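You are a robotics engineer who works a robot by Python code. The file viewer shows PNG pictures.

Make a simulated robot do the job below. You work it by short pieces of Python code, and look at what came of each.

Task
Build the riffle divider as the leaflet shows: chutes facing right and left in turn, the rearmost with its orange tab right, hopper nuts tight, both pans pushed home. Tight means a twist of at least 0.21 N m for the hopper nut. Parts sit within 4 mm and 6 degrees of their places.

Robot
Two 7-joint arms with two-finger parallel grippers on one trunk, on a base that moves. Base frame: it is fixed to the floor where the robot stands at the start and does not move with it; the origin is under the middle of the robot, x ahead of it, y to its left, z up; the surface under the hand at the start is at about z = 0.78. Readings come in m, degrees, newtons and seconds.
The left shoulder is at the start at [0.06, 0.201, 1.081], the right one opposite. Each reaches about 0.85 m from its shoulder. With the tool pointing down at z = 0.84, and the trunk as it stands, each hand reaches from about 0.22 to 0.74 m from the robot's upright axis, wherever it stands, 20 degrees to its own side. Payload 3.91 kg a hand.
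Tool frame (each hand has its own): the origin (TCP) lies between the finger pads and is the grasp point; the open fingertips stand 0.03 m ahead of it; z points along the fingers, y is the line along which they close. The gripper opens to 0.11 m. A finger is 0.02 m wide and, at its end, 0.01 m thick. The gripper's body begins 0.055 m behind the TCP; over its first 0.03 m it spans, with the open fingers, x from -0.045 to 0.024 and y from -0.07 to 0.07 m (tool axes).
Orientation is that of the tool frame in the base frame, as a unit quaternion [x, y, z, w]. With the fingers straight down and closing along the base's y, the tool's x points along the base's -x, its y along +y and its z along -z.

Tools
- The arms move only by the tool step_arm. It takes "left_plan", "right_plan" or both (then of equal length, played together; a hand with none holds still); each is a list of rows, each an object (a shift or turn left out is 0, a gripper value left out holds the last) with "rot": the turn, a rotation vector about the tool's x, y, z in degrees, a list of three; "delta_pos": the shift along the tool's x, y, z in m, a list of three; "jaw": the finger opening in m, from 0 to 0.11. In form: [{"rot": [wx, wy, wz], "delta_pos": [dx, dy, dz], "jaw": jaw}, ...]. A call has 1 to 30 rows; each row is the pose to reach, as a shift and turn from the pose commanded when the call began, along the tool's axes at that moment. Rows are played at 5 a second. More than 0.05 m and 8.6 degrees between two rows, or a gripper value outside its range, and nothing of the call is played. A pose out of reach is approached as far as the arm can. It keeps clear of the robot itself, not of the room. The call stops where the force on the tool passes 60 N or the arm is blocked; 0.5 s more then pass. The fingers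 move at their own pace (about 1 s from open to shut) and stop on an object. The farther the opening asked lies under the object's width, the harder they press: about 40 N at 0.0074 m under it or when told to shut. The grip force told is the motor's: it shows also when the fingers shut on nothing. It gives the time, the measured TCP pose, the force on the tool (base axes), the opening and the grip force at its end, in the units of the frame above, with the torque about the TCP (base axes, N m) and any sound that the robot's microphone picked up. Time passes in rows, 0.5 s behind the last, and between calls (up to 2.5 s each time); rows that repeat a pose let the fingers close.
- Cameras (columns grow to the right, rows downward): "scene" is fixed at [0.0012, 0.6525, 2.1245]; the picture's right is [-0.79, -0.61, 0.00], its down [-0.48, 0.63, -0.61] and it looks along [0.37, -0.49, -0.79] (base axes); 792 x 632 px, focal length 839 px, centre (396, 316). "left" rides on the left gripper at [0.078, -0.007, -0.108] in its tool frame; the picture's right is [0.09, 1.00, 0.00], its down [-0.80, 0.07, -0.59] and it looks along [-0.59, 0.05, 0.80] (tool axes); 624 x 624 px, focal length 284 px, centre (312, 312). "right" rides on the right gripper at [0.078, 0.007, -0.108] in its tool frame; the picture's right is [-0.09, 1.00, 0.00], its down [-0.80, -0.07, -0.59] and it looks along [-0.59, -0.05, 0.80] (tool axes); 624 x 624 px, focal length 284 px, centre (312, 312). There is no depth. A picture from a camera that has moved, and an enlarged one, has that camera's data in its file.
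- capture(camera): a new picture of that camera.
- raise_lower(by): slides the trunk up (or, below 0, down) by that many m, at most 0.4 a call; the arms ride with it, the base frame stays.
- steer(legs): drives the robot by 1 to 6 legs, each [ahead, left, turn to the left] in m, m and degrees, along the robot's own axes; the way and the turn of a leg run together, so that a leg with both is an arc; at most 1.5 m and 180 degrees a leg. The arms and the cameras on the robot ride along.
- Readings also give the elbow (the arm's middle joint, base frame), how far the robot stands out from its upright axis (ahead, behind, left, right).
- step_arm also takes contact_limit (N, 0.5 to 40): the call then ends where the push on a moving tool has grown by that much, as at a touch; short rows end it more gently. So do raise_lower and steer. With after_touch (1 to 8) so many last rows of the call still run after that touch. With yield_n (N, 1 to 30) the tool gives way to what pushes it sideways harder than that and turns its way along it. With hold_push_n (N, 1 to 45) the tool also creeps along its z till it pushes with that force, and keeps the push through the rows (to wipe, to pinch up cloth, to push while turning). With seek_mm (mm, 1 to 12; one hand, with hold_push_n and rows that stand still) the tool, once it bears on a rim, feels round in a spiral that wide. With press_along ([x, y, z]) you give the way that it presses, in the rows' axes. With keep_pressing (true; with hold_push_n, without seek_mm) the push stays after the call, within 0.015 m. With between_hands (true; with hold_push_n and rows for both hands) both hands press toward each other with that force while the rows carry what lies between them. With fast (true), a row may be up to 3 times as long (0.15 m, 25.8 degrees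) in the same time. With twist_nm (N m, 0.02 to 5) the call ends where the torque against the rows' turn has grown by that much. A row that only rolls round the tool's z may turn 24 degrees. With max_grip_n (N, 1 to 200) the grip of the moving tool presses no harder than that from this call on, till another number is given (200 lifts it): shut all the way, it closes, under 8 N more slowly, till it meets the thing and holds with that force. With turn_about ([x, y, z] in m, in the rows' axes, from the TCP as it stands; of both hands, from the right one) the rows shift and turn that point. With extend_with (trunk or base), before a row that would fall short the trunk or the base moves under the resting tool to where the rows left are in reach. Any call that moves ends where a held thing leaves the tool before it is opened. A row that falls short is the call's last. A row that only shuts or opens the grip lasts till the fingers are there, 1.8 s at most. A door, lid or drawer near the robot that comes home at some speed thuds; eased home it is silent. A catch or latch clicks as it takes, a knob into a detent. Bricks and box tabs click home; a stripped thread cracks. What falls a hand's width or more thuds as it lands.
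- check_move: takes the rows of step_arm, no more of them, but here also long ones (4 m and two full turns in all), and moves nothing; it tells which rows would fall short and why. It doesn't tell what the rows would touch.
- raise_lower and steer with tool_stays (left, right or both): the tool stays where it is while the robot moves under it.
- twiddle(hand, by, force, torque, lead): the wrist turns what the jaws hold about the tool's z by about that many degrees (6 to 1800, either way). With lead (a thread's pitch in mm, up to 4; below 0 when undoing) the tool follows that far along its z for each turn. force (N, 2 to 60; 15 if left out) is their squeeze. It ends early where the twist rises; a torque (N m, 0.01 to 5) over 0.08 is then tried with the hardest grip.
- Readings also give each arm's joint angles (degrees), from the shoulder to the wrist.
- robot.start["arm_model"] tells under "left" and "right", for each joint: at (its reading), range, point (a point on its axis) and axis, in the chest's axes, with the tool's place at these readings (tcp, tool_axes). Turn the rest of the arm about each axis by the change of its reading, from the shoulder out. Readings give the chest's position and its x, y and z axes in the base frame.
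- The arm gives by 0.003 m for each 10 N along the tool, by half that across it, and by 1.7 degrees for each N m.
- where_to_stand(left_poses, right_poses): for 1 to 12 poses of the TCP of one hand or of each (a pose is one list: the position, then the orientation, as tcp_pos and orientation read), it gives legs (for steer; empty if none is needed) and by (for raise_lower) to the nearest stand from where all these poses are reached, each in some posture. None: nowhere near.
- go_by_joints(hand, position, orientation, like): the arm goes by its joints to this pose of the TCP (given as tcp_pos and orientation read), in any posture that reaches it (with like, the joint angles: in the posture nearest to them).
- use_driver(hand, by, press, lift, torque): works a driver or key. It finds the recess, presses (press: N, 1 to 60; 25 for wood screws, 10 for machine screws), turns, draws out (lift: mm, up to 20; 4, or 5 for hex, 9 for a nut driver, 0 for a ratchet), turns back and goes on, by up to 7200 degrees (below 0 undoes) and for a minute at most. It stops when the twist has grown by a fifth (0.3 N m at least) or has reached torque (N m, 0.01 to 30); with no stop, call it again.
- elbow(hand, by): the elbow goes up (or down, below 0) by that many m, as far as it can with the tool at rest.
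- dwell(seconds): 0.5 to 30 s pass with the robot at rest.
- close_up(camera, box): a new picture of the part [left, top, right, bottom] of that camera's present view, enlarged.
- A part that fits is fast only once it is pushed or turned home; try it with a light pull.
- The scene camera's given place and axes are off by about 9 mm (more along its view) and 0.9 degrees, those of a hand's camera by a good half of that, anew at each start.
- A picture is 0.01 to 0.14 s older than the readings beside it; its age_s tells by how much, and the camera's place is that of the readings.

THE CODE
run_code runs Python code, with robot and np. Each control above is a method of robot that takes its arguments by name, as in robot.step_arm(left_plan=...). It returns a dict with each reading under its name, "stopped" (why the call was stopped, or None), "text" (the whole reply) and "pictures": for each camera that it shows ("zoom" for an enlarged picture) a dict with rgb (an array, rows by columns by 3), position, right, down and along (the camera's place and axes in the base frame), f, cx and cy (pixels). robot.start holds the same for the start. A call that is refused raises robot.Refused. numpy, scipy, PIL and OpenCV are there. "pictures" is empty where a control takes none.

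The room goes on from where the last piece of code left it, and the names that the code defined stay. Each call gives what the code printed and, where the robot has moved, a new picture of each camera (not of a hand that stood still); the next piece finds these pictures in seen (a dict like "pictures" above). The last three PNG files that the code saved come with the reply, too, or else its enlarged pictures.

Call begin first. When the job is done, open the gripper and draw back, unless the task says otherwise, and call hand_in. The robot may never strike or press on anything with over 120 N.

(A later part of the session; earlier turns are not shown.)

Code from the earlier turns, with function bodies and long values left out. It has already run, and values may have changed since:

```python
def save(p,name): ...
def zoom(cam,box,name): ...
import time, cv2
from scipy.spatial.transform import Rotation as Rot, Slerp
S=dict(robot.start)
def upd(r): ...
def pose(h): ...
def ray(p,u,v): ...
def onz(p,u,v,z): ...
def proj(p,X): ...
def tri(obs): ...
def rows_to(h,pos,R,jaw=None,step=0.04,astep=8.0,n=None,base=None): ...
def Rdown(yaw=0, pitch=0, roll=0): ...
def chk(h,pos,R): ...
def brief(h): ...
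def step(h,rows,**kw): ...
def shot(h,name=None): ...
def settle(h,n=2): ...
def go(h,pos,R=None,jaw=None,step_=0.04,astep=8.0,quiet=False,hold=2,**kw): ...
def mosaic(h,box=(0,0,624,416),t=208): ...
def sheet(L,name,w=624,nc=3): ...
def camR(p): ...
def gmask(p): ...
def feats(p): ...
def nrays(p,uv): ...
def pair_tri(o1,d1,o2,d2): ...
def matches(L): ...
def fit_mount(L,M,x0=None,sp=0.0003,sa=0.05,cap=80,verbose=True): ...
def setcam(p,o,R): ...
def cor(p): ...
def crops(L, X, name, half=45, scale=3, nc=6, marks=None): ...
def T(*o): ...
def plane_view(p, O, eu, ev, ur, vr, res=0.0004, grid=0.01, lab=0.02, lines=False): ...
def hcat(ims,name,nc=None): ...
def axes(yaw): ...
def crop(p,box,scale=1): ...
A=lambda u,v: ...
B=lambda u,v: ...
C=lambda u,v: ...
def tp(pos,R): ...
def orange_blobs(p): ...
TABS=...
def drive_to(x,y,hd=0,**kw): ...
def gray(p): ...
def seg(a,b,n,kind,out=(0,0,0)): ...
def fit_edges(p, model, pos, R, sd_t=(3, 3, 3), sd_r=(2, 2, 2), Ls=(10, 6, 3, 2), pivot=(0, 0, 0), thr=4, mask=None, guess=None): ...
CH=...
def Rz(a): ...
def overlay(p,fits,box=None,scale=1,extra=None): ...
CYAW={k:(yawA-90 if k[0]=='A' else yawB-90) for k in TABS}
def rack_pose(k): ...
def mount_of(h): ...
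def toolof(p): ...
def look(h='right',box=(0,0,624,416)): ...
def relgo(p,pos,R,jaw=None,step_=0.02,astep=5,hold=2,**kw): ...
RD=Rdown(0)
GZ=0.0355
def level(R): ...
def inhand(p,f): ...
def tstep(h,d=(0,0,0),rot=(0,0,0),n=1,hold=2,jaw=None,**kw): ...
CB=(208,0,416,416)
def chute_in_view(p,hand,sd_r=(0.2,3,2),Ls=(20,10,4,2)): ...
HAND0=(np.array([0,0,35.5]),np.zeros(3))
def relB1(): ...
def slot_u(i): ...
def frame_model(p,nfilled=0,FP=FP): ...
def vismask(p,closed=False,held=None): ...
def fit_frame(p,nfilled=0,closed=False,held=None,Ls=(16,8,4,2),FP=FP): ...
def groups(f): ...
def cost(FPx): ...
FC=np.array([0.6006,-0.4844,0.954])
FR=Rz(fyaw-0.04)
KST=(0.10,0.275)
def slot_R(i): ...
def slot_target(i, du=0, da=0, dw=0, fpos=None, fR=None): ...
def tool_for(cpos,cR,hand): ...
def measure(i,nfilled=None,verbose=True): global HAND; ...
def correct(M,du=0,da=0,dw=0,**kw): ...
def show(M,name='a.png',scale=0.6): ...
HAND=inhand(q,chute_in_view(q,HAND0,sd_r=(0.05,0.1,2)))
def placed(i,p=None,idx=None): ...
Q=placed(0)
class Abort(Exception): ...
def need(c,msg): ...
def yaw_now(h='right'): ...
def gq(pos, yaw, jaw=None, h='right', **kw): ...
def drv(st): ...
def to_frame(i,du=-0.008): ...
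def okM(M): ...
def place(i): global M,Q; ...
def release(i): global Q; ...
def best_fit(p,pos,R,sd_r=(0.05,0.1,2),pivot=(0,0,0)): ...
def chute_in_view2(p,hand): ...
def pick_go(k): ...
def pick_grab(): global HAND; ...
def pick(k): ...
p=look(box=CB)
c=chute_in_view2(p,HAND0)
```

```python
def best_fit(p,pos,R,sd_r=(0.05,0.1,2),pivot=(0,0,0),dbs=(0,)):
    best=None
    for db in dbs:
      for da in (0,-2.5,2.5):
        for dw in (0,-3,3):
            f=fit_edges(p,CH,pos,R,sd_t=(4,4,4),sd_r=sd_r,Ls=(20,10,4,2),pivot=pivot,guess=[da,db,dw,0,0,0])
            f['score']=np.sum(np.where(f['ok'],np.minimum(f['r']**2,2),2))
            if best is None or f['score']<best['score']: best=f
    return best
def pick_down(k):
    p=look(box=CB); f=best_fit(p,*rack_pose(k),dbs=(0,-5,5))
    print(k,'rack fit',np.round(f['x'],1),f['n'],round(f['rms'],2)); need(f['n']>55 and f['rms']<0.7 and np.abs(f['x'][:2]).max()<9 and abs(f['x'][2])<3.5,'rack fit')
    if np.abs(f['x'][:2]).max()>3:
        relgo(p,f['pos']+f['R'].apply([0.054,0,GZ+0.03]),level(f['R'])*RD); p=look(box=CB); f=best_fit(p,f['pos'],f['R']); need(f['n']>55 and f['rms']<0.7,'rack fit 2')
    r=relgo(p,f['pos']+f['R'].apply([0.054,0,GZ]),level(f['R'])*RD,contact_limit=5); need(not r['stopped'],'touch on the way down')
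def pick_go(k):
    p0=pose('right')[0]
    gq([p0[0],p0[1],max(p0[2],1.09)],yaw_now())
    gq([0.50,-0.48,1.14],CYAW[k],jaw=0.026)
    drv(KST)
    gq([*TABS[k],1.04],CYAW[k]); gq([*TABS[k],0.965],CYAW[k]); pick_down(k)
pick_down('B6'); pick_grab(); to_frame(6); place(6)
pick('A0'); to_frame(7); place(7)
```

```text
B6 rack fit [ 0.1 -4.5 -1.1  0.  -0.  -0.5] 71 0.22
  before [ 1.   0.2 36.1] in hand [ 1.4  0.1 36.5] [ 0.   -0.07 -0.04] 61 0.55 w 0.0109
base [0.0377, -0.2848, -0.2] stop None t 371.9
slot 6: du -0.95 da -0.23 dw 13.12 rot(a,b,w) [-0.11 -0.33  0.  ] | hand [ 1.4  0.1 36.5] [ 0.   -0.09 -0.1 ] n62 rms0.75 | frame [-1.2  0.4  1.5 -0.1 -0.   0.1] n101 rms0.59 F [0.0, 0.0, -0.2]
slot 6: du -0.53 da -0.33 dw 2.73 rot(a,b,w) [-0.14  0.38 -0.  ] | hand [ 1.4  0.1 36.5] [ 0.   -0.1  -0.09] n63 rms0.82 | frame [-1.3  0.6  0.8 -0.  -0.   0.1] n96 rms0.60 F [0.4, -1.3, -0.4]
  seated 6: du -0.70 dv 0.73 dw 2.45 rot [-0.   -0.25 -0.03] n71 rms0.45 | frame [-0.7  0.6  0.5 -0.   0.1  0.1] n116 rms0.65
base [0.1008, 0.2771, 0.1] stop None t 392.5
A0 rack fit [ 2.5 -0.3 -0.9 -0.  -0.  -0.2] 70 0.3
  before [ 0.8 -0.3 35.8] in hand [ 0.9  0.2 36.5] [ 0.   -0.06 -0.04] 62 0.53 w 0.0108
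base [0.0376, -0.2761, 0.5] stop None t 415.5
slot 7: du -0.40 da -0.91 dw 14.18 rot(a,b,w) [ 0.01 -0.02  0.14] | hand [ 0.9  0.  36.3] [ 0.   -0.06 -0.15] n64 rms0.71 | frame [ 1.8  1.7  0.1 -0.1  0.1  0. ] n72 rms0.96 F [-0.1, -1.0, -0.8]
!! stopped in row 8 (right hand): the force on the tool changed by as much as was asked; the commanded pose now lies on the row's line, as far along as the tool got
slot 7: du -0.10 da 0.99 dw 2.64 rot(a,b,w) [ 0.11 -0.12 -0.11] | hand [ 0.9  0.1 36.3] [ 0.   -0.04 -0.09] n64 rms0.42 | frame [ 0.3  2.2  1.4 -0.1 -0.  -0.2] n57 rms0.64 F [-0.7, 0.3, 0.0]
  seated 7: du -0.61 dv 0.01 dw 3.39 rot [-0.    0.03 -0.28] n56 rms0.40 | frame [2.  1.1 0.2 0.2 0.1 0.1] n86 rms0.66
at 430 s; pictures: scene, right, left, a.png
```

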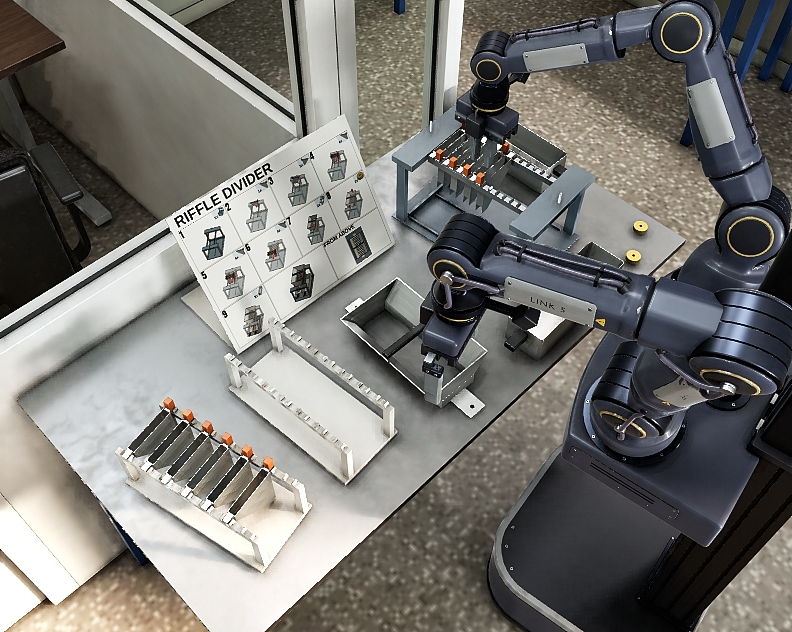

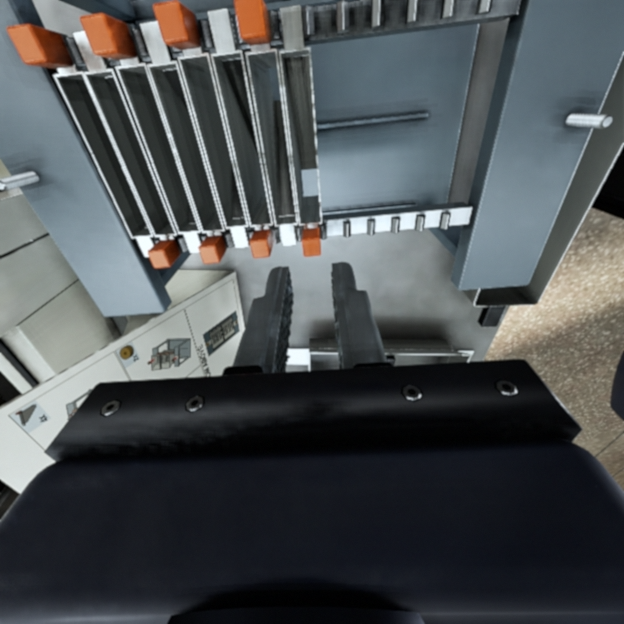

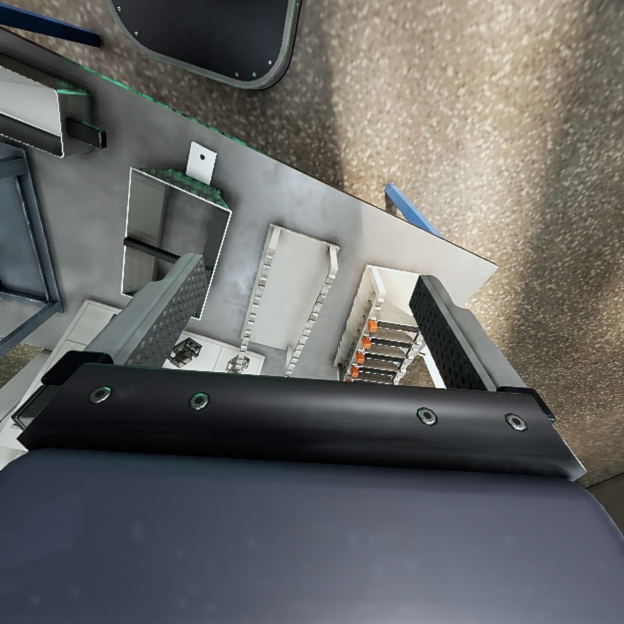

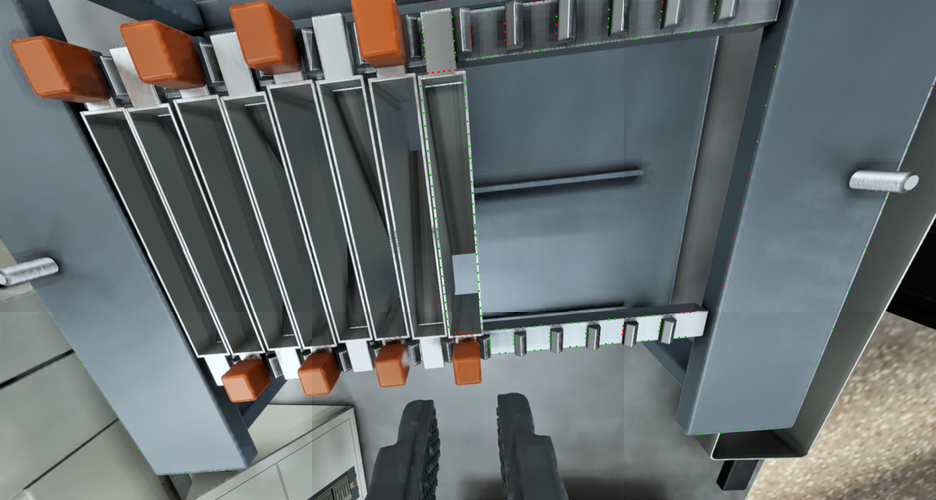

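```python
SEAT={}
def seat_fit(p,f,j):
    cp,cR=slot_target(j,dw=0.0024,fpos=f['pos'],fR=f['R']); best=None
    for da in(0,-1,1):
        for db in (0,-0.6,0.6):
            c=fit_edges(p,CH,cp,cR,sd_t=(2,1,0.7),sd_r=(0.05,0.3,1),Ls=(4,3,2),guess=[da,db,0,0,0,0])
            c['score']=np.sum(np.where(c['ok'],np.minimum(c['r']**2,2),2))
            if best is None or c['score']<best['score']: best=c
    c=best; cp,cR=slot_target(j,fpos=f['pos'],fR=f['R']); d=f['R'].inv().apply(c['pos']-cp)*1000; rv=(cR.inv()*c['R']).as_rotvec(degrees=True)
    c['loc']=(f['R'].inv().apply(c['pos']-f['pos']),f['R'].inv()*c['R'])
    print(f"  seated {j}: du {d[0]:.2f} dv {d[1]:.2f} dw {d[2]:.2f} rot {np.round(rv,2)} n{c['n']} rms{c['rms']:.2f}")
    return c
fit_frame1=fit_frame
def fit_frame(p,nfilled=0,closed=False,held=None,Ls=(16,8,4,2),FP=FP):
    M,G=frame_model(p,nfilled,FP); G=list(G)
    c=FR.inv().apply(p['position']-FC)*1000
    if c[0]>-125 and nfilled<14:
        for s in(1,-1): e=seg((-121,s*49,0),(-121,s*57,0),4,1,(-1,0,0)); M+=e; G+=['end']*4
    pv=c*1e-3; mk=vismask(p,closed,held); best=None
    kw=dict(sd_t=(2,2,2),sd_r=(0.12,0.12,0.4),mask=mk,thr=2.5,pivot=pv)
    M2=list(M); G2=list(G)
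    for j,(lp,lR) in SEAT.items():
        if j<nfilled:
            for P_,t_,k_,o_ in CH[0:48:3]+CH[48:60:2]+CH[60:68:2]: M2.append((lp+lR.apply(P_),lR.apply(t_),k_,lR.apply(o_))); G2.append('ch')
    for g in ([0,0,0],[2,0,0],[-2,0,0],[0,2,0],[0,1,2]):
        f=fit_edges(p,M,FC,FR,Ls=Ls[:3],guess=g+[0,0,0],**kw)
        f=fit_edges(p,M2,FC,FR,Ls=(4,3,2),guess=f['x'],**kw)
        f['score']=np.sum(np.where(f['ok'],np.minimum(f['r']**2,2),2))
        if best is None or f['score']<best['score']: best=f
    best['G']=np.array(G2); return best
def placed(i,p=None):
    p=p or look(); f=fit_frame(p,i+1,closed=True); print('  frame',np.round(f['x'],1),f['n'],round(f['rms'],2))
    c=seat_fit(p,f,i); SEAT[i]=c['loc']; return dict(p=p,c=c,f=f)
p=Q['p']; f=fit_frame(p,8,closed=True); print(np.round(f['x'],2),f['n'],f['rms'],groups(f))
cs=[seat_fit(p,f,j) for j in range(8)]
for j in range(3,8): SEAT[j]=cs[j]['loc']
overlay(p,[f]+cs,(0,0,1872,1000),0.8).save('a.png')
```

```text
[2.02 0.97 0.15 0.19 0.08 0.14] 92 0.8054019454105343 {'b-1': (-0.94, 4), 'be': (-1.26, 10), 'bo+1': (0.53, 7), 'bo-1': (0.19, 7), 'end': (-2.29, 5), 'in': (-0.13, 22), 'out': (0.0, 14), 't+1': (0.07, 20), 't-1': (-0.01, 3)}
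  seated 0: du -0.96 dv -0.51 dw 2.78 rot [ 0.    0.09 -0.23] n58 rms0.26
  seated 1: du -0.44 dv -0.02 dw 2.80 rot [ 0.   -0.13  0.06] n61 rms0.27
  seated 2: du -1.04 dv -0.58 dw 2.84 rot [ 0.01 -0.11 -0.15] n70 rms0.27
  seated 3: du -0.72 dv 0.16 dw 3.06 rot [-0.    0.23 -0.07] n68 rms0.30
  seated 4: du -0.60 dv -1.25 dw 2.85 rot [ 0.01 -0.16  0.19] n69 rms0.24
  seated 5: du -0.64 dv -0.79 dw 3.13 rot [-0.    0.27  0.17] n71 rms0.49
  seated 6: du -0.96 dv 0.39 dw 2.95 rot [ 0.   -0.23 -0.15] n71 rms0.58
  seated 7: du -0.59 dv 1.31 dw 3.11 rot [ 0.    0.14 -0.29] n70 rms0.37
at 430 s; pictures: a.png
```

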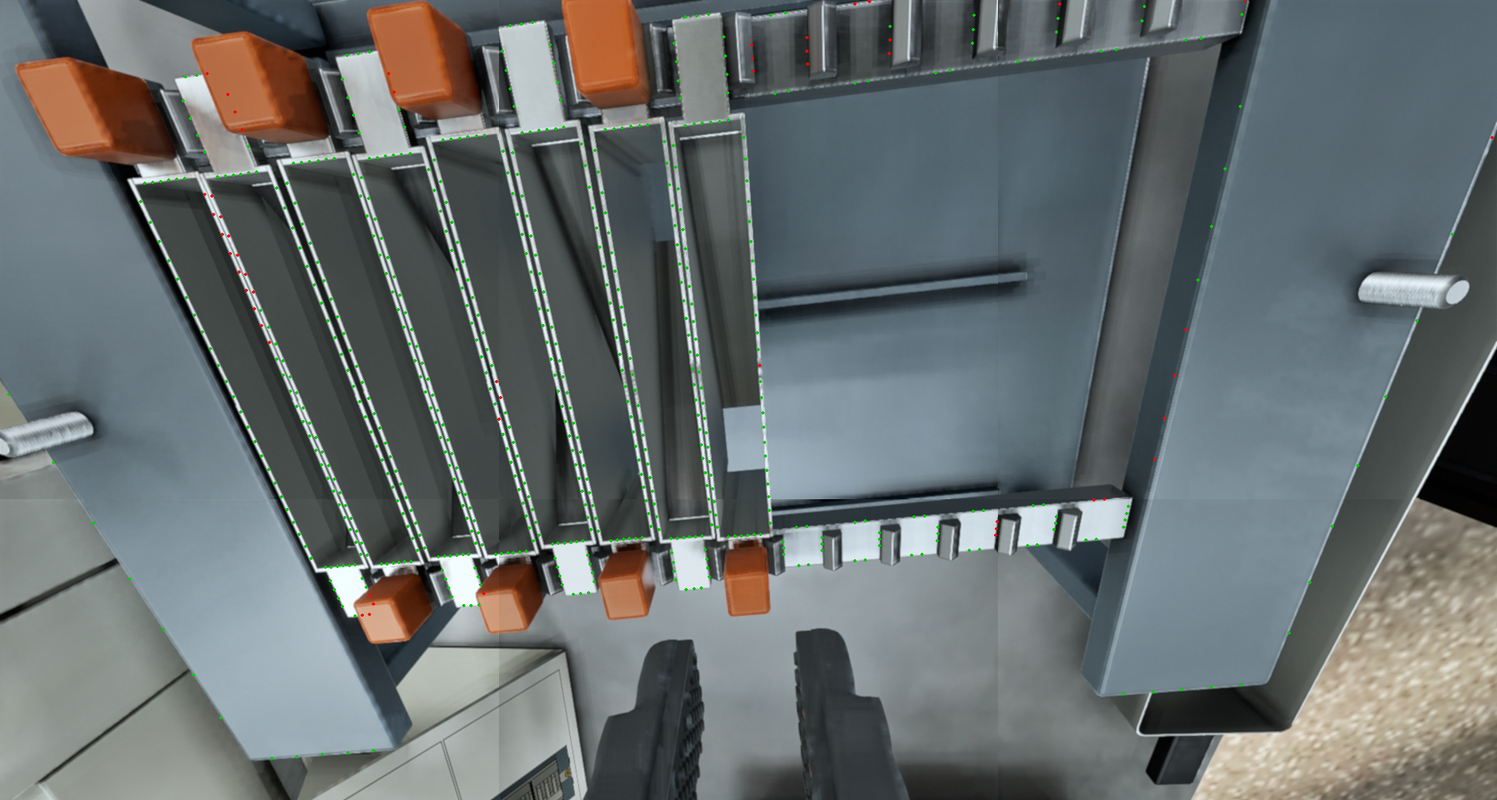

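```python
CHS=[(P_*1.0095,t_,k_,o_) for P_,t_,k_,o_ in CH]
def seat_fit(p,f,j,verbose=True):
    cp,cR=slot_target(j,dw=0.001,fpos=f['pos'],fR=f['R']); best=None
    for da in(0,-1,1):
        for db in (0,-0.6,0.6):
            c=fit_edges(p,CHS,cp,cR,sd_t=(2,1,0.7),sd_r=(0.05,0.3,1),Ls=(4,3,2),guess=[da,db,0,0,0,0])
            c['score']=np.sum(np.where(c['ok'],np.minimum(c['r']**2,2),2))
            if best is None or c['score']<best['score']: best=c
    c=best; d=f['R'].inv().apply(c['pos']-cp)*1000; rv=(cR.inv()*c['R']).as_rotvec(degrees=True)
    c['loc']=(f['R'].inv().apply(c['pos']-f['pos']),f['R'].inv()*c['R'])
    if verbose: print(f"  seated {j}: du {d[0]:.2f} dv {d[1]:.2f} above seat {d[2]:.2f} rot {np.round(rv,2)} n{c['n']} rms{c['rms']:.2f}")
    return c
def fit_frame(p,nfilled=0,closed=False,held=None,Ls=(16,8,4,2),FP=FP):
    M,G=frame_model(p,nfilled,FP); G=list(G)
    c=FR.inv().apply(p['position']-FC)*1000
    if c[0]>-125 and nfilled<14:
        for s in(1,-1): e=seg((-121.7,s*49,0),(-121.7,s*57,0),4,1,(-1,0,0)); M+=e; G+=['end']*4
    pv=c*1e-3; mk=vismask(p,closed,held); best=None
    kw=dict(sd_t=(2,2,2),sd_r=(0.12,0.12,0.4),mask=mk,thr=2.5,pivot=pv)
    M2=list(M); G2=list(G)
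    for j,(lp,lR) in SEAT.items():
        if j<nfilled:
            for P_,t_,k_,o_ in CHS[0:48:4]+CHS[48:60:2]+CHS[60:68:2]: M2.append((lp+lR.apply(P_),lR.apply(t_),k_,lR.apply(o_))); G2.append('ch')
    for g in ([0,0,0],[2,0,0],[-2,0,0],[0,2,0],[0,1,2]):
        f=fit_edges(p,M,FC,FR,Ls=Ls[:3],guess=g+[0,0,0],**kw)
        f=fit_edges(p,M2,FC,FR,Ls=(4,3,2),guess=f['x'],**kw)
        f['score']=np.sum(np.where(f['ok'],np.minimum(f['r']**2,2),2))
        if best is None or f['score']<best['score']: best=f
    best['G']=np.array(G2); return best
SEAT={}
p=Q['p']; f=fit_frame(p,8,closed=True); print(np.round(f['x'],2),f['n'],f['rms'])
cs=[seat_fit(p,f,j) for j in range(8)]
for j in range(8): SEAT[j]=cs[j]['loc']
for k,i in [('A1',8),('A2',9)]:
    pick(k); to_frame(i); place(i)
```

```text
[2.03 1.19 0.19 0.13 0.08 0.13] 92 0.6708418450524355
  seated 0: du 0.18 dv -0.27 above seat 0.00 rot [ 0.01  0.04 -0.3 ] n60 rms0.26
  seated 1: du 0.58 dv 0.21 above seat -0.03 rot [ 0.   -0.14  0.05] n60 rms0.28
  seated 2: du -0.19 dv -0.37 above seat 0.04 rot [ 0.01 -0.13 -0.17] n70 rms0.26
  seated 3: du -0.02 dv 0.38 above seat 0.23 rot [-0.    0.23 -0.08] n68 rms0.29
  seated 4: du -0.07 dv -1.05 above seat 0.03 rot [ 0.01 -0.17  0.18] n69 rms0.23
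  seated 5: du -0.26 dv -0.59 above seat 0.30 rot [-0.    0.26  0.17] n71 rms0.47
  seated 6: du -0.74 dv 0.60 above seat 0.14 rot [ 0.   -0.25 -0.14] n71 rms0.58
  seated 7: du -0.53 dv 1.52 above seat 0.27 rot [ 0.    0.13 -0.28] n70 rms0.37
base [0.1024, 0.268, 0.1] stop None t 439.8
A1 rack fit [ 1.4 -0.6 -0.4  0.  -0.  -0.1] 66 0.31
  before [-0.3 -1.1 34.8] in hand [-0.4  0.  35.6] [ 0.   -0.07  0.31] 63 0.54 w 0.0111
base [0.0397, -0.2818, -0.2] stop None t 458.1
slot 8: du -0.26 da 0.13 dw 13.98 rot(a,b,w) [ 0.18 -0.14 -0.23] | hand [-0.4  0.  35.7] [ 0.   -0.11  0.13] n64 rms0.85 | frame [-1.  -0.7  0.3  0.  -0.   0.1] n221 rms0.62 F [0.7, 0.0, -1.7]
!! stopped in row 9 (right hand): the force on the tool changed by as much as was asked; the commanded pose now lies on the row's line, as far along as the tool got
slot 8: du 0.15 da 0.21 dw 2.24 rot(a,b,w) [ 0.17 -0.22  0.3 ] | hand [-0.3  0.  35.7] [ 0.   -0.1   0.16] n63 rms0.77 | frame [-0.5 -0.8  0.8  0.  -0.1 -0. ] n201 rms0.67 F [-0.3, 0.3, -1.0]
  frame [-1.2  0.4  0.4  0.1  0.1 -0.1] 253 0.58
  seated 8: du -0.51 dv -0.21 above seat -0.22 rot [-0.   -0.15  0.18] n71 rms0.45
base [0.0965, 0.2838, 0.1] stop None t 478.8
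A2 rack fit [ 1.7 -1.6 -0.6  0.  -0.1 -0.2] 68 0.33
  adjust [ 0.5 -0.3 37. ] 58 0.42
  before [-0.3  1.  35.5] in hand [-0.5  0.1 36.1] [ 0.   -0.07 -0.26] 60 0.56 w 0.0111
base [0.0362, -0.2665, -0.6] stop None t 501.8
slot 9: du -0.49 da -0.40 dw 13.85 rot(a,b,w) [ 0.03 -0.26 -0.28] | hand [-0.6 -0.  35.9] [ 0.   -0.06 -0.21] n62 rms0.81 | frame [ 3.4  2.2  1.2  0.1  0.1 -0. ] n220 rms0.64 F [0.1, -0.8, -1.5]
slot 9: du 0.44 da -0.55 dw 2.61 rot(a,b,w) [0.29 0.04 0.1 ] | hand [-0.6 -0.  35.9] [ 0.   -0.07 -0.24] n57 rms0.48 | frame [2.8 0.8 1.2 0.1 0.1 0. ] n199 rms0.67 F [-0.1, 1.0, 5.1]
  frame [1.7 0.5 0.3 0.1 0.2 0.1] 263 0.69
  seated 9: du 0.57 dv -0.86 above seat 0.12 rot [-0.    0.05 -0.08] n58 rms0.86
at 517 s; pictures: scene, right, left, a.png
```

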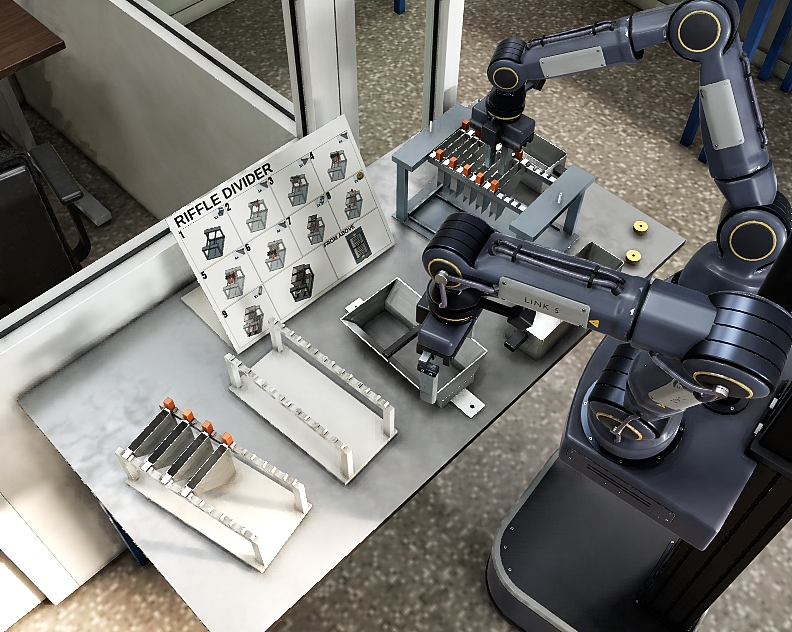

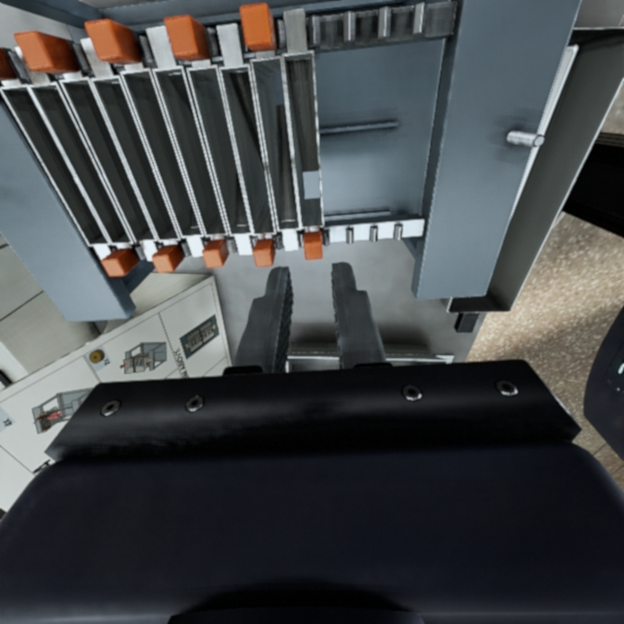

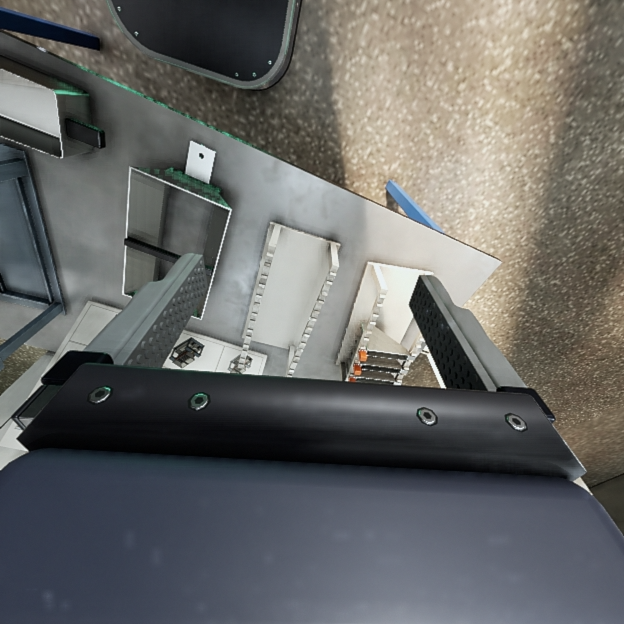

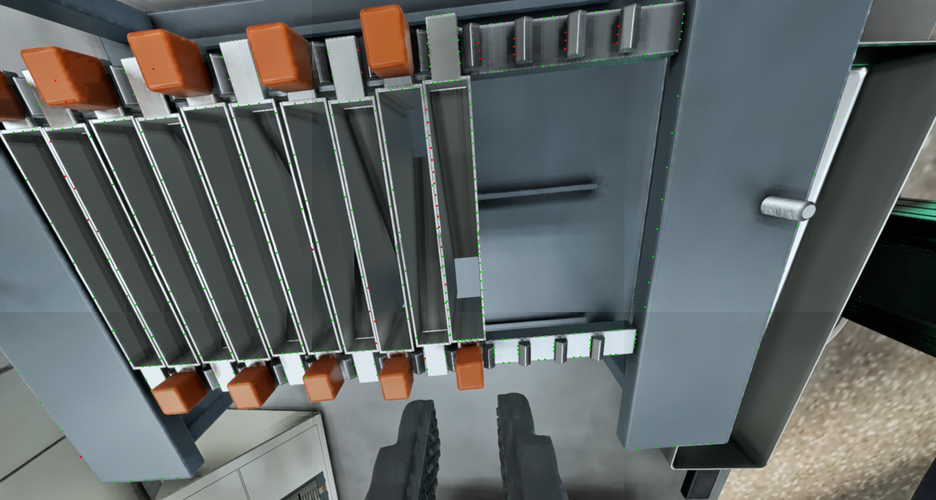

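```python
for k,i in [('A3',10),('A4',11),('A5',12)]:
    pick(k); to_frame(i); place(i)
```

```text
base [0.0932, 0.2733, 0.4] stop None t 527.4
A3 rack fit [ 3.2 -2.2  0.5 -0.  -0.1 -0.2] 68 0.33
  adjust [ 1.6 -1.3 35.3] 59 0.43
  before [ 0.2 -0.2 34.8] in hand [ 0.3  0.1 35.2] [ 0.   -0.07 -0.14] 61 0.61 w 0.011
base [0.0391, -0.2714, -1.2] stop None t 547.4
slot 10: du -1.23 da 0.40 dw 14.31 rot(a,b,w) [-0.06 -0.09  0.09] | hand [ 0.3  0.1 35.3] [ 0.   -0.11 -0.13] n63 rms0.93 | frame [-0.2  1.2  0.9  0.   0.   0. ] n201 rms0.86 F [0.2, 0.2, -1.4]
!! stopped in row 8 (right hand): the force on the tool changed by as much as was asked; the commanded pose now lies on the row's line, as far along as the tool got
slot 10: du -0.50 da 0.69 dw 2.35 rot(a,b,w) [-0.12 -0.1   0.08] | hand [ 0.3  0.  35.3] [ 0.   -0.11 -0.15] n64 rms0.90 | frame [ 0.5  0.8  1.   0.2 -0.1 -0. ] n186 rms0.92 F [-0.5, 0.1, -1.1]
  frame [0.4 1.  0.3 0.  0.2 0.1] 254 0.72
  seated 10: du -0.71 dv -0.77 above seat -0.40 rot [-0.   -0.15  0.01] n71 rms0.48
base [0.0845, 0.2776, 1.1] stop None t 567.4
A4 rack fit [ 2.5 -2.4 -0.5  0.  -0.1 -0.1] 70 0.3
  adjust [-0.1 -1.  33.9] 59 0.4
  before [ 0.1 -0.3 35.7] in hand [ 0.4  0.2 35.9] [ 0.   -0.07  0.08] 60 0.56 w 0.011
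base [0.0366, -0.2797, 0.4] stop None t 592.0
slot 11: du -0.90 da 1.03 dw 13.53 rot(a,b,w) [-0.   -0.04 -0.47] | hand [ 0.3 -0.  35.6] [ 0.   -0.08 -0.17] n62 rms0.79 | frame [3.4 0.2 0.4 0.1 0.2 0.1] n195 rms0.87 F [-0.9, -0.2, -0.8]
slot 11: du 0.74 da 0.48 dw 2.23 rot(a,b,w) [-0.1  -0.17  0.03] | hand [ 0.3 -0.  35.6] [ 0.   -0.08 -0.12] n47 rms1.06 | frame [ 3.4 -0.4  1.3  0.1  0.1 -0.1] n158 rms0.72 F [0.1, 1.6, 3.5]
  frame [ 1.8 -0.8  0.3  0.2  0.2  0. ] 243 0.75
  seated 11: du 0.62 dv 0.25 above seat 0.18 rot [-0.    0.06 -0.14] n59 rms0.75
base [0.103, 0.2823, -0.1] stop None t 617.7
A5 rack fit [ 2.4 -3.7 -1.3  0.  -0.1 -0.2] 69 0.34
  before [ 0.9  1.1 36.2] in hand [ 0.3  0.1 36.5] [ 0.   -0.08 -0.12] 61 0.63 w 0.0109
base [0.0446, -0.2826, 0.4] stop None t 636.4
slot 12: du 0.77 da 0.03 dw 14.20 rot(a,b,w) [-0.09 -0.03 -0.11] | hand [ 0.3 -0.  36.6] [ 0.   -0.1  -0.18] n64 rms0.81 | frame [ 0.3  0.7 -0.1 -0.3 -0.1 -0. ] n89 rms1.02 F [0.8, -0.1, -1.4]
slot 12: du 0.82 da -0.29 dw 3.12 rot(a,b,w) [ 0.1   0.29 -0.03] | hand [ 0.3  0.  36.6] [ 0.   -0.11 -0.14] n63 rms0.83 | frame [-0.   1.1  0.8 -0.1 -0.1 -0.1] n70 rms1.13 F [1.5, 1.4, 2.1]
Traceback (most recent call last):
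  File "code44", line 3, in <module>
    pick(k); to_frame(i); place(i)
                          ~~~~~^^^
  File "code37", line 11, in place
    r=correct(M,du=0.35*M['du'],da=0.35*M['da'],dw=0.5,step_=0.002,contact_limit=5); M=measure(i); okM(M)
                                                                                                   ~~~^^^
  File "code36", line 43, in okM
    def okM(M): need(M['c']['n']>45 and M['c']['rms']<1.1 and M['f']['n']>40 and M['f']['rms']<1.1 and np.abs(M['f']['x'][:3]).max()<6,'fit at frame')
                ~~~~^^^^^^^^^^^^^^^^^^^^^^^^^^^^^^^^^^^^^^^^^^^^^^^^^^^^^^^^^^^^^^^^^^^^^^^^^^^^^^^^^^^^^^^^^^^^^^^^^^^^^^^^^^^^^^^^^^^^^^^^^^^^^^^^^^
  File "code36", line 4, in need
    if not c: raise Abort(msg)
              ^^^^^^^^^^^^^^^^
Abort: fit at frame
at 647 s; pictures: scene, right, left, a.png
```

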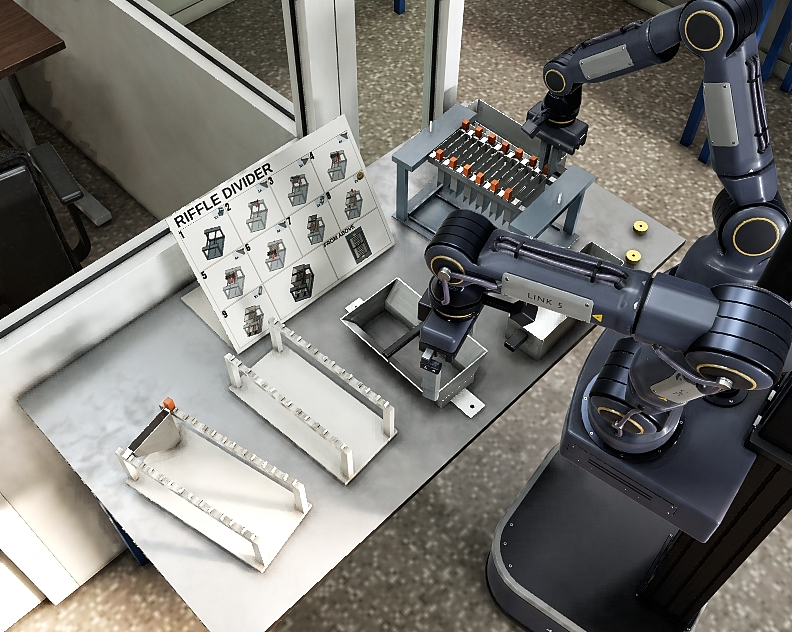

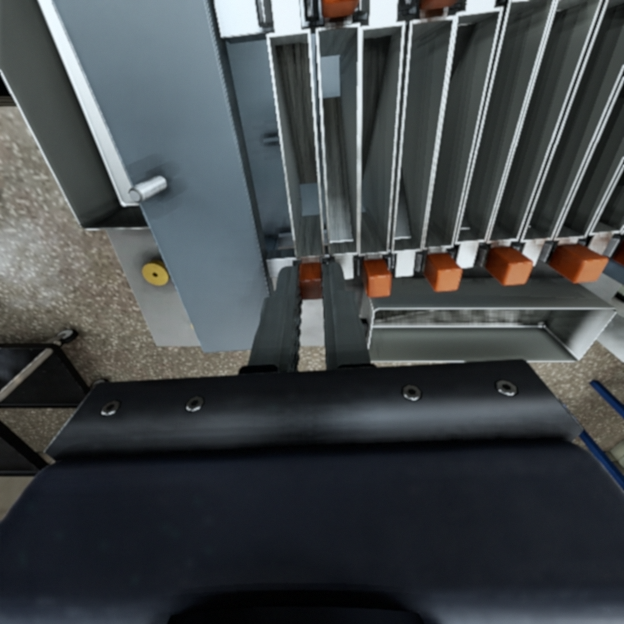

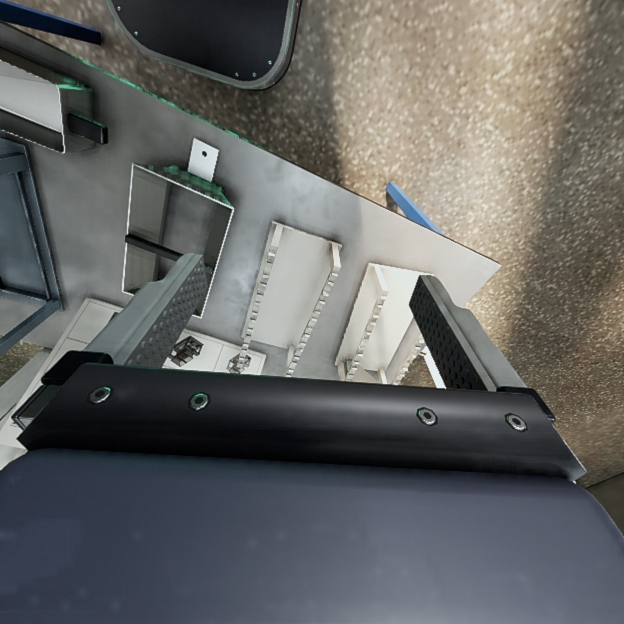

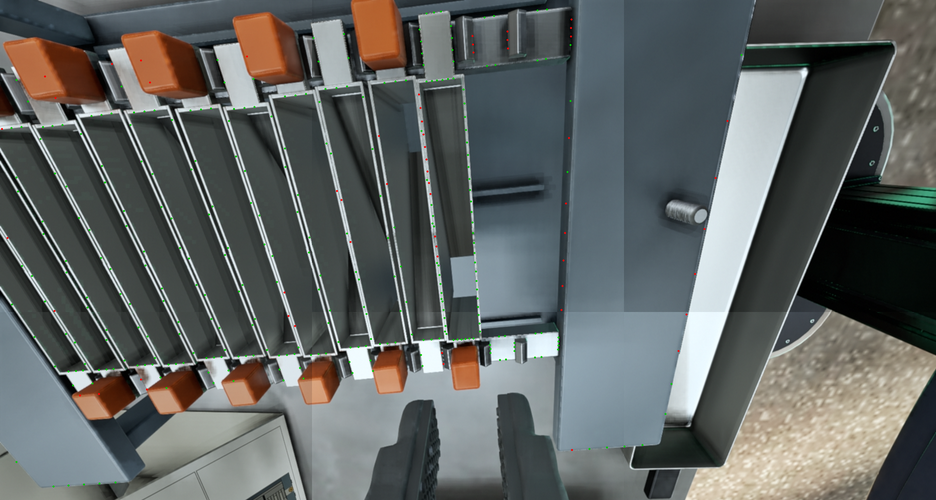

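```python
def fit_frame(p,nfilled=0,closed=False,held=None,Ls=(16,8,4,2),FP=FP):
    M,G=frame_model(p,nfilled,FP); G=list(G)
    c=FR.inv().apply(p['position']-FC)*1000
    if c[0]>-125 and nfilled<14:
        for s in(1,-1): e=seg((-121.7,s*49,0),(-121.7,s*57,0),4,1,(-1,0,0)); M+=e; G+=['end']*4
    pv=c*1e-3; mk=vismask(p,closed,held); best=None
    kw=dict(sd_t=(3,3,3),sd_r=(0.15,0.15,0.4),mask=mk,thr=2.5,pivot=pv)
    for j,(lp,lR) in SEAT.items():
        if j<nfilled:
            for P_,t_,k_,o_ in CHS[0:48:4]+CHS[48:60:2]+CHS[60:68:2]: M.append((lp+lR.apply(P_),lR.apply(t_),k_,lR.apply(o_))); G.append('ch')
    cand=[]
    for gu in (-3,-2,-1,0,1,2,3,4):
        for gv in (-1,1):
            for gw in (0,1.5):
                f=fit_edges(p,M,FC,FR,Ls=(6,4),guess=[gu,gv,gw,0,0,0],**kw); cand.append((np.sum(np.where(f['ok'],np.minimum(f['r']**2,2),2)),f['x']))
    cand.sort(key=lambda a:a[0])
    for s_,x in cand[:3]:
        f=fit_edges(p,M,FC,FR,Ls=(4,3,2),guess=x,**kw)
        f['score']=np.sum(np.where(f['ok'],np.minimum(f['r']**2,2),2))
        if best is None or f['score']<best['score']: best=f
    best['G']=np.array(G); return best
t=time.time(); M=measure(12); print(time.time()-t,groups(M['f'])); show(M,scale=0.8)
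```

```text
slot 12: du -0.75 da -0.53 dw 1.80 rot(a,b,w) [ 0.57 -0.07 -0.12] | hand [ 0.3  0.  36.6] [ 0.   -0.1  -0.14] n63 rms0.83 | frame [ 2.7 -0.1  2.2  0.3  0.4  0. ] n143 rms1.05 F [1.5, 1.4, 2.1]
7.353291988372803 {'b-1': (-0.72, 2), 'bo-1': (-0.54, 10), 'ch': (0.33, 125), 'end': (0.2, 4), 'in': (-0.78, 2)}
at 647 s; pictures: a.png
```

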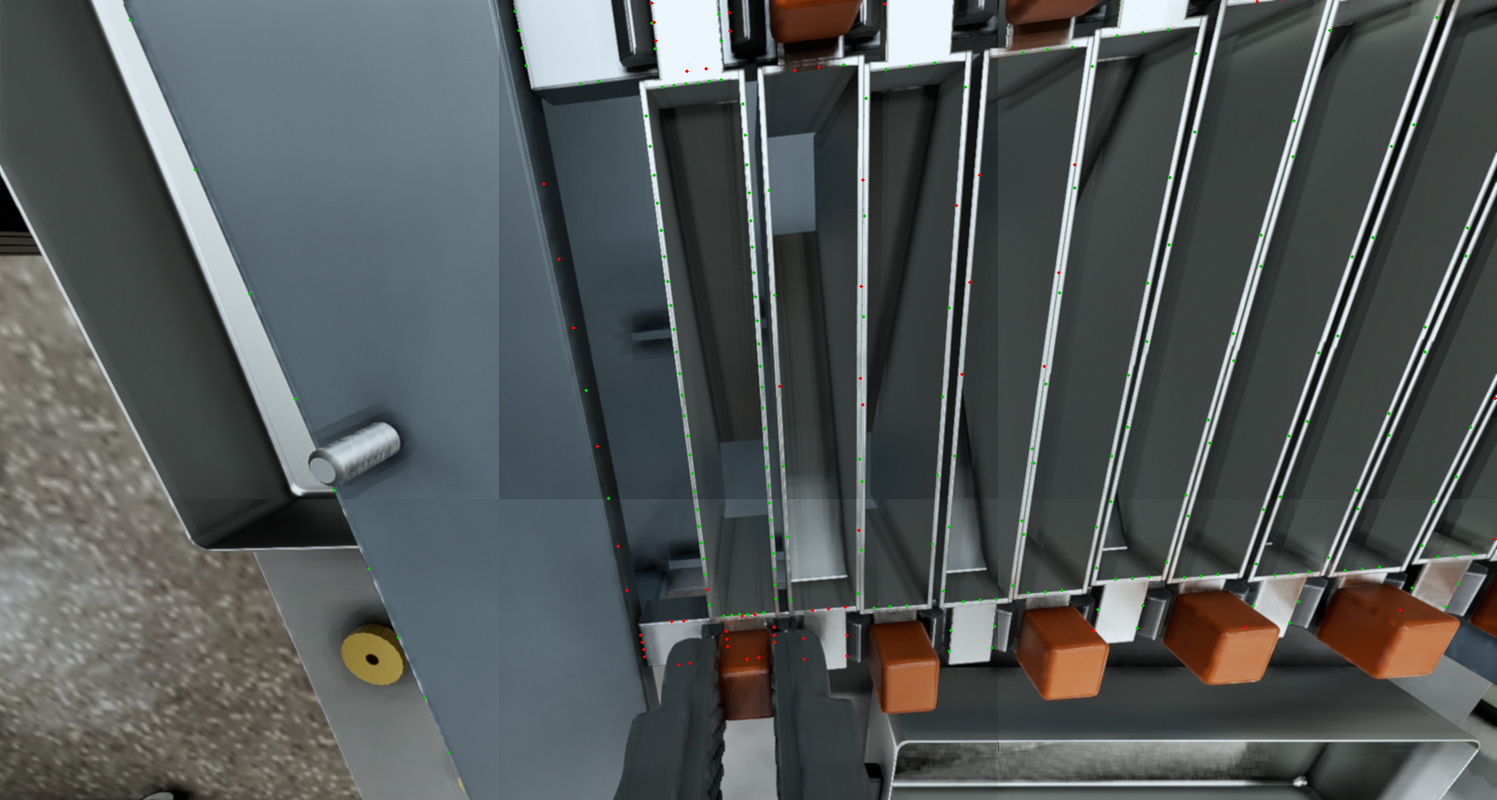

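```python
tstep('right',(0,0.0013,-0.0005),n=2,contact_limit=4); brief('right')
M=measure(12)
release(12)
p=Q['p']; f=Q['f']
for j in range(6,13): SEAT[j]=seat_fit(p,f,j)['loc']
print(groups(f))
pick('A6'); to_frame(13,du=0.0)
M=measure(13); show(M,'b.png',scale=0.8)
```

```text
right p [ 0.504  -0.5324  0.9978] F [-1.2, 0.0, 3.0] T [0.15, 0.04, -0.01] w 0.0109 g 40.2 stop None
slot 12: du -0.58 da -0.62 dw 1.81 rot(a,b,w) [ 0.33 -0.1   0.01] | hand [ 0.3  0.1 36.5] [ 0.   -0.1  -0.08] n63 rms0.85 | frame [ 1.6 -0.6  1.1  0.2  0.3 -0.1] n142 rms1.05 F [-1.2, 0.0, 3.0]
  frame [1.  0.5 0.6 0.1 0.1 0. ] 236 0.88
  seated 12: du 0.27 dv 0.34 above seat -0.19 rot [-0.   -0.08  0.11] n67 rms0.33
  seated 6: du -0.83 dv 0.56 above seat 0.16 rot [0.01 0.02 0.04] n63 rms0.24
  seated 7: du -0.35 dv 1.52 above seat 0.17 rot [-0.    0.08 -0.28] n71 rms0.32
  seated 8: du -1.71 dv 1.03 above seat 3.53 rot [0.02 0.08 0.24] n54 rms0.72
  seated 9: du 0.36 dv -0.86 above seat 0.11 rot [-0.    0.15  0.07] n50 rms0.70
  seated 10: du -0.43 dv -0.78 above seat -0.06 rot [ 0.    0.05 -0.07] n55 rms0.47
  seated 11: du 0.47 dv 1.40 above seat 3.39 rot [-0.   -0.16  0.02] n64 rms0.73
  seated 12: du 0.27 dv 0.34 above seat -0.19 rot [-0.   -0.08  0.11] n67 rms0.33
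{'b-1': (-0.43, 8), 'be': (-0.66, 1), 'bo-1': (-0.91, 6), 'ch': (0.03, 205), 'end': (-0.04, 8), 'in': (0.04, 4), 'out': (-0.22, 4)}
base [0.1063, 0.268, -0.4] stop None t 657.9
A6 rack fit [ 1.9 -3.9 -0.9  0.  -0.  -0.3] 71 0.27
  before [ 0.4  0.5 36. ] in hand [ 0.7  0.2 36.1] [ 0.   -0.08 -0.27] 61 0.61 w 0.011
base [0.0381, -0.2858, 0.2] stop None t 682.0
slot 13: du -2.41 da -4.75 dw 125.13 rot(a,b,w) [-0.19 -0.12 -0.44] | hand [ 0.6  0.1 35.8] [ 0.   -0.06 -0.18] n60 rms0.57 | frame [ 3.7  0.9 -0.1  0.   0.2 -0.1] n246 rms0.84 F [-0.1, -1.0, -0.6]
at 684 s; pictures: scene, right, left, a.png, b.png
```

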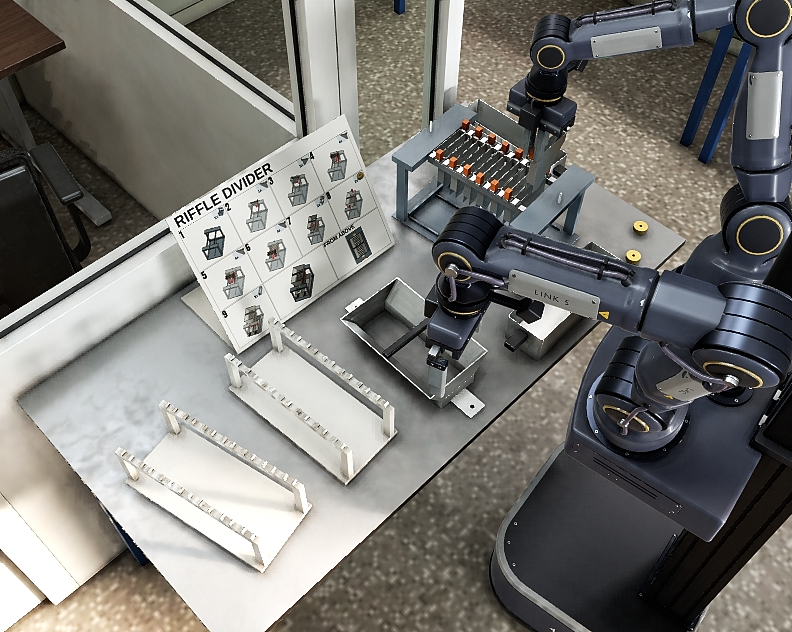

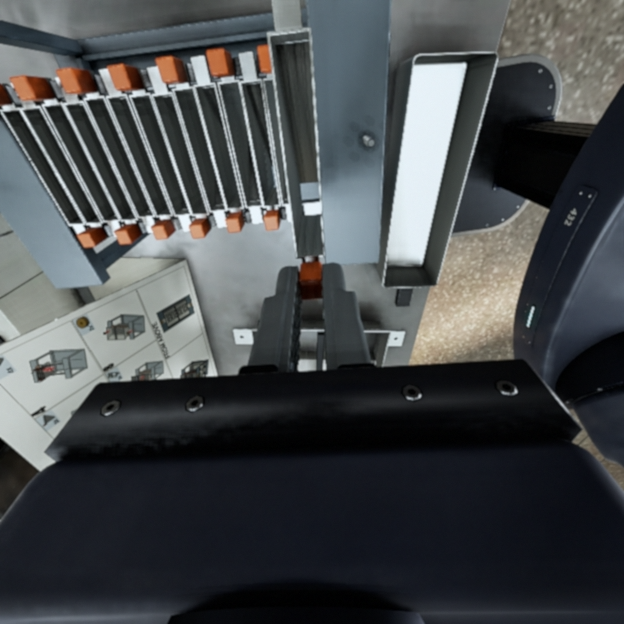

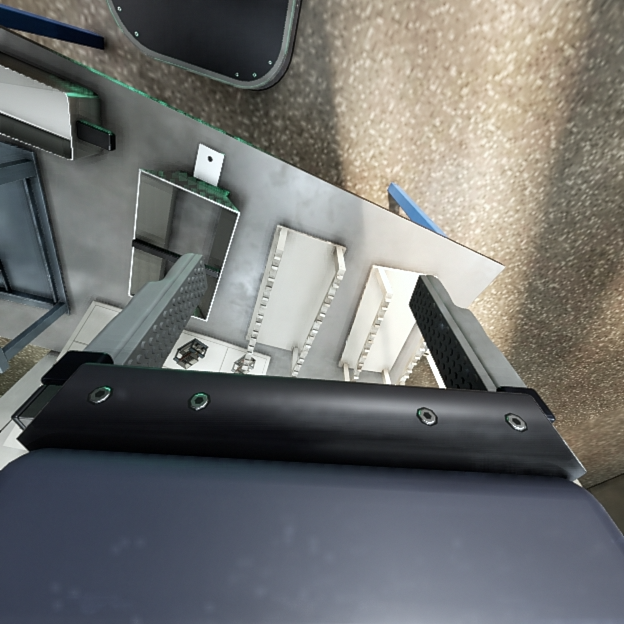

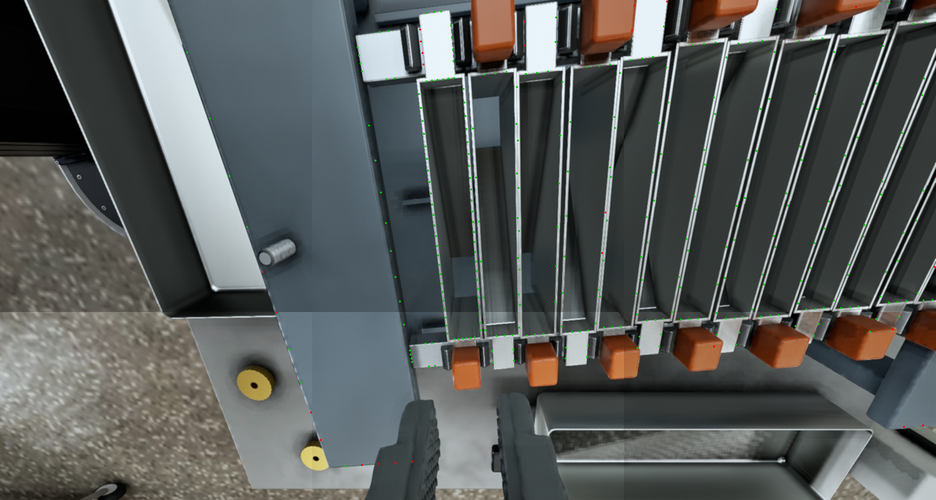

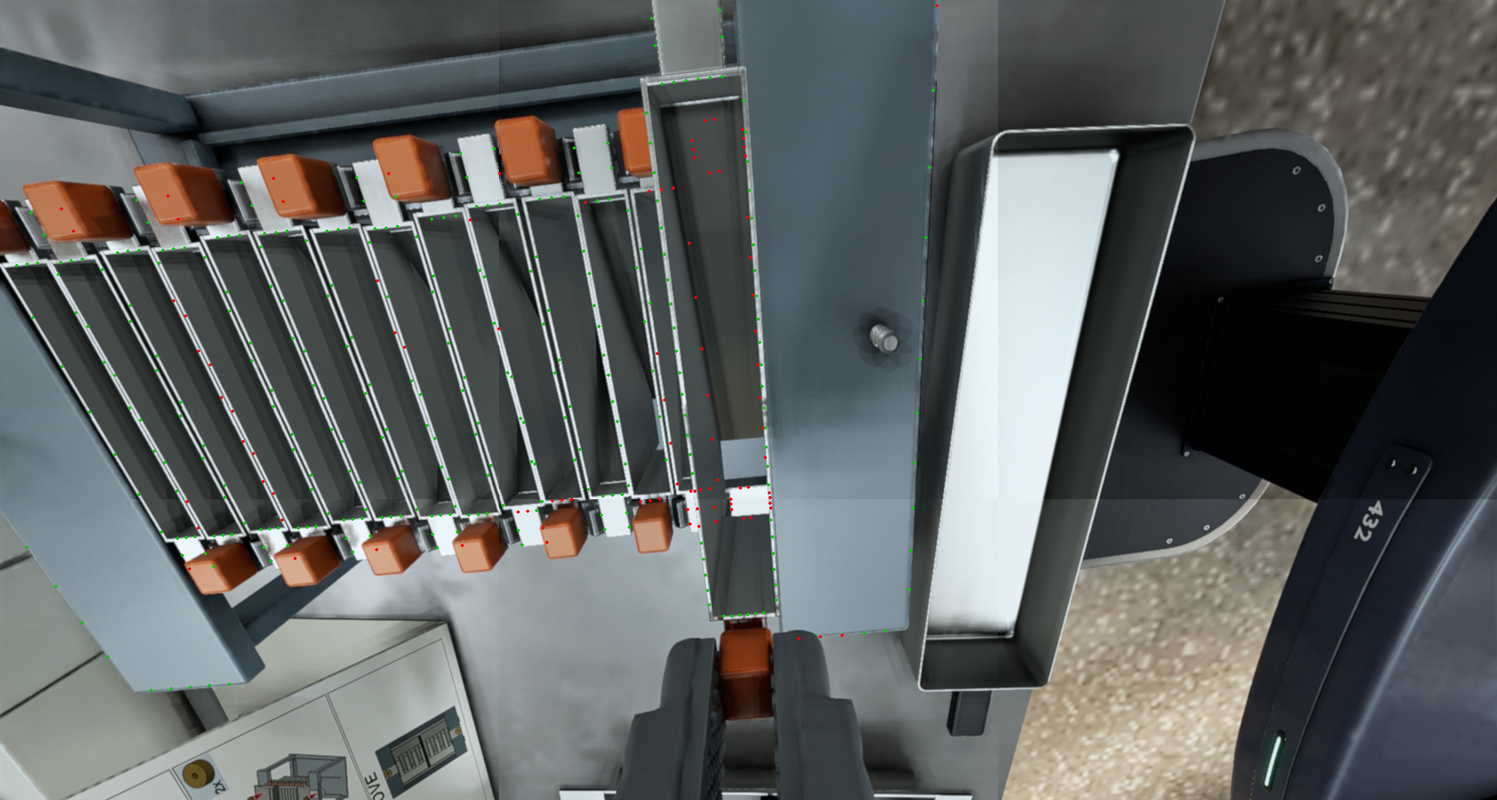

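```python
def set_seat(j,du,dv,rot):
    SEAT[j]=(np.array([slot_u(j)+du*1e-3,dv*1e-3,0.006]),slot_R(j)*Rz(rot))
set_seat(8,-0.51,-0.21,0.18); set_seat(11,0.55,0.25,-0.14)
M=measure(13)
correct(M,du=0,da=-4,dw=106); M=measure(13)
correct(M,du=0.35*M['du'],da=-4,dw=100); M=measure(13)
if abs(M['du'])>0.6:
    correct(M,du=0.3*M['du'],da=-4,dw=99); M=measure(13)
show(M,scale=0.8)
```

```text
slot 13: du -2.33 da -4.52 dw 126.93 rot(a,b,w) [ 0.12 -0.08 -0.48] | hand [ 0.6  0.1 35.8] [ 0.   -0.06 -0.18] n60 rms0.57 | frame [ 2.8  0.6 -1.9  0.1 -0.1 -0. ] n251 rms0.62 F [-0.1, -1.0, -0.6]
slot 13: du 1.55 da -4.13 dw 106.30 rot(a,b,w) [-0.18  0.27  0.05] | hand [ 0.6  0.1 35.8] [ 0.   -0.07 -0.18] n54 rms0.56 | frame [ 2.6  1.   0.3  0.  -0.   0. ] n246 rms0.61 F [0.1, -0.6, -1.6]
slot 13: du 0.69 da -4.00 dw 99.49 rot(a,b,w) [ 0.18 -0.18  0.04] | hand [ 0.6  0.1 35.8] [ 0.   -0.07 -0.18] n57 rms0.62 | frame [ 1.7  0.5 -1.1  0.1 -0.   0.1] n249 rms0.66 F [-0.9, 0.0, -1.5]
slot 13: du -0.63 da -3.35 dw 98.74 rot(a,b,w) [-0.07  0.21  0.09] | hand [ 0.6  0.1 35.9] [ 0.   -0.08 -0.14] n60 rms0.62 | frame [ 3.6  0.4 -1.4  0.1  0.1  0.1] n246 rms0.68 F [0.2, 0.4, -0.4]
at 686 s; pictures: scene, right, a.png
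```

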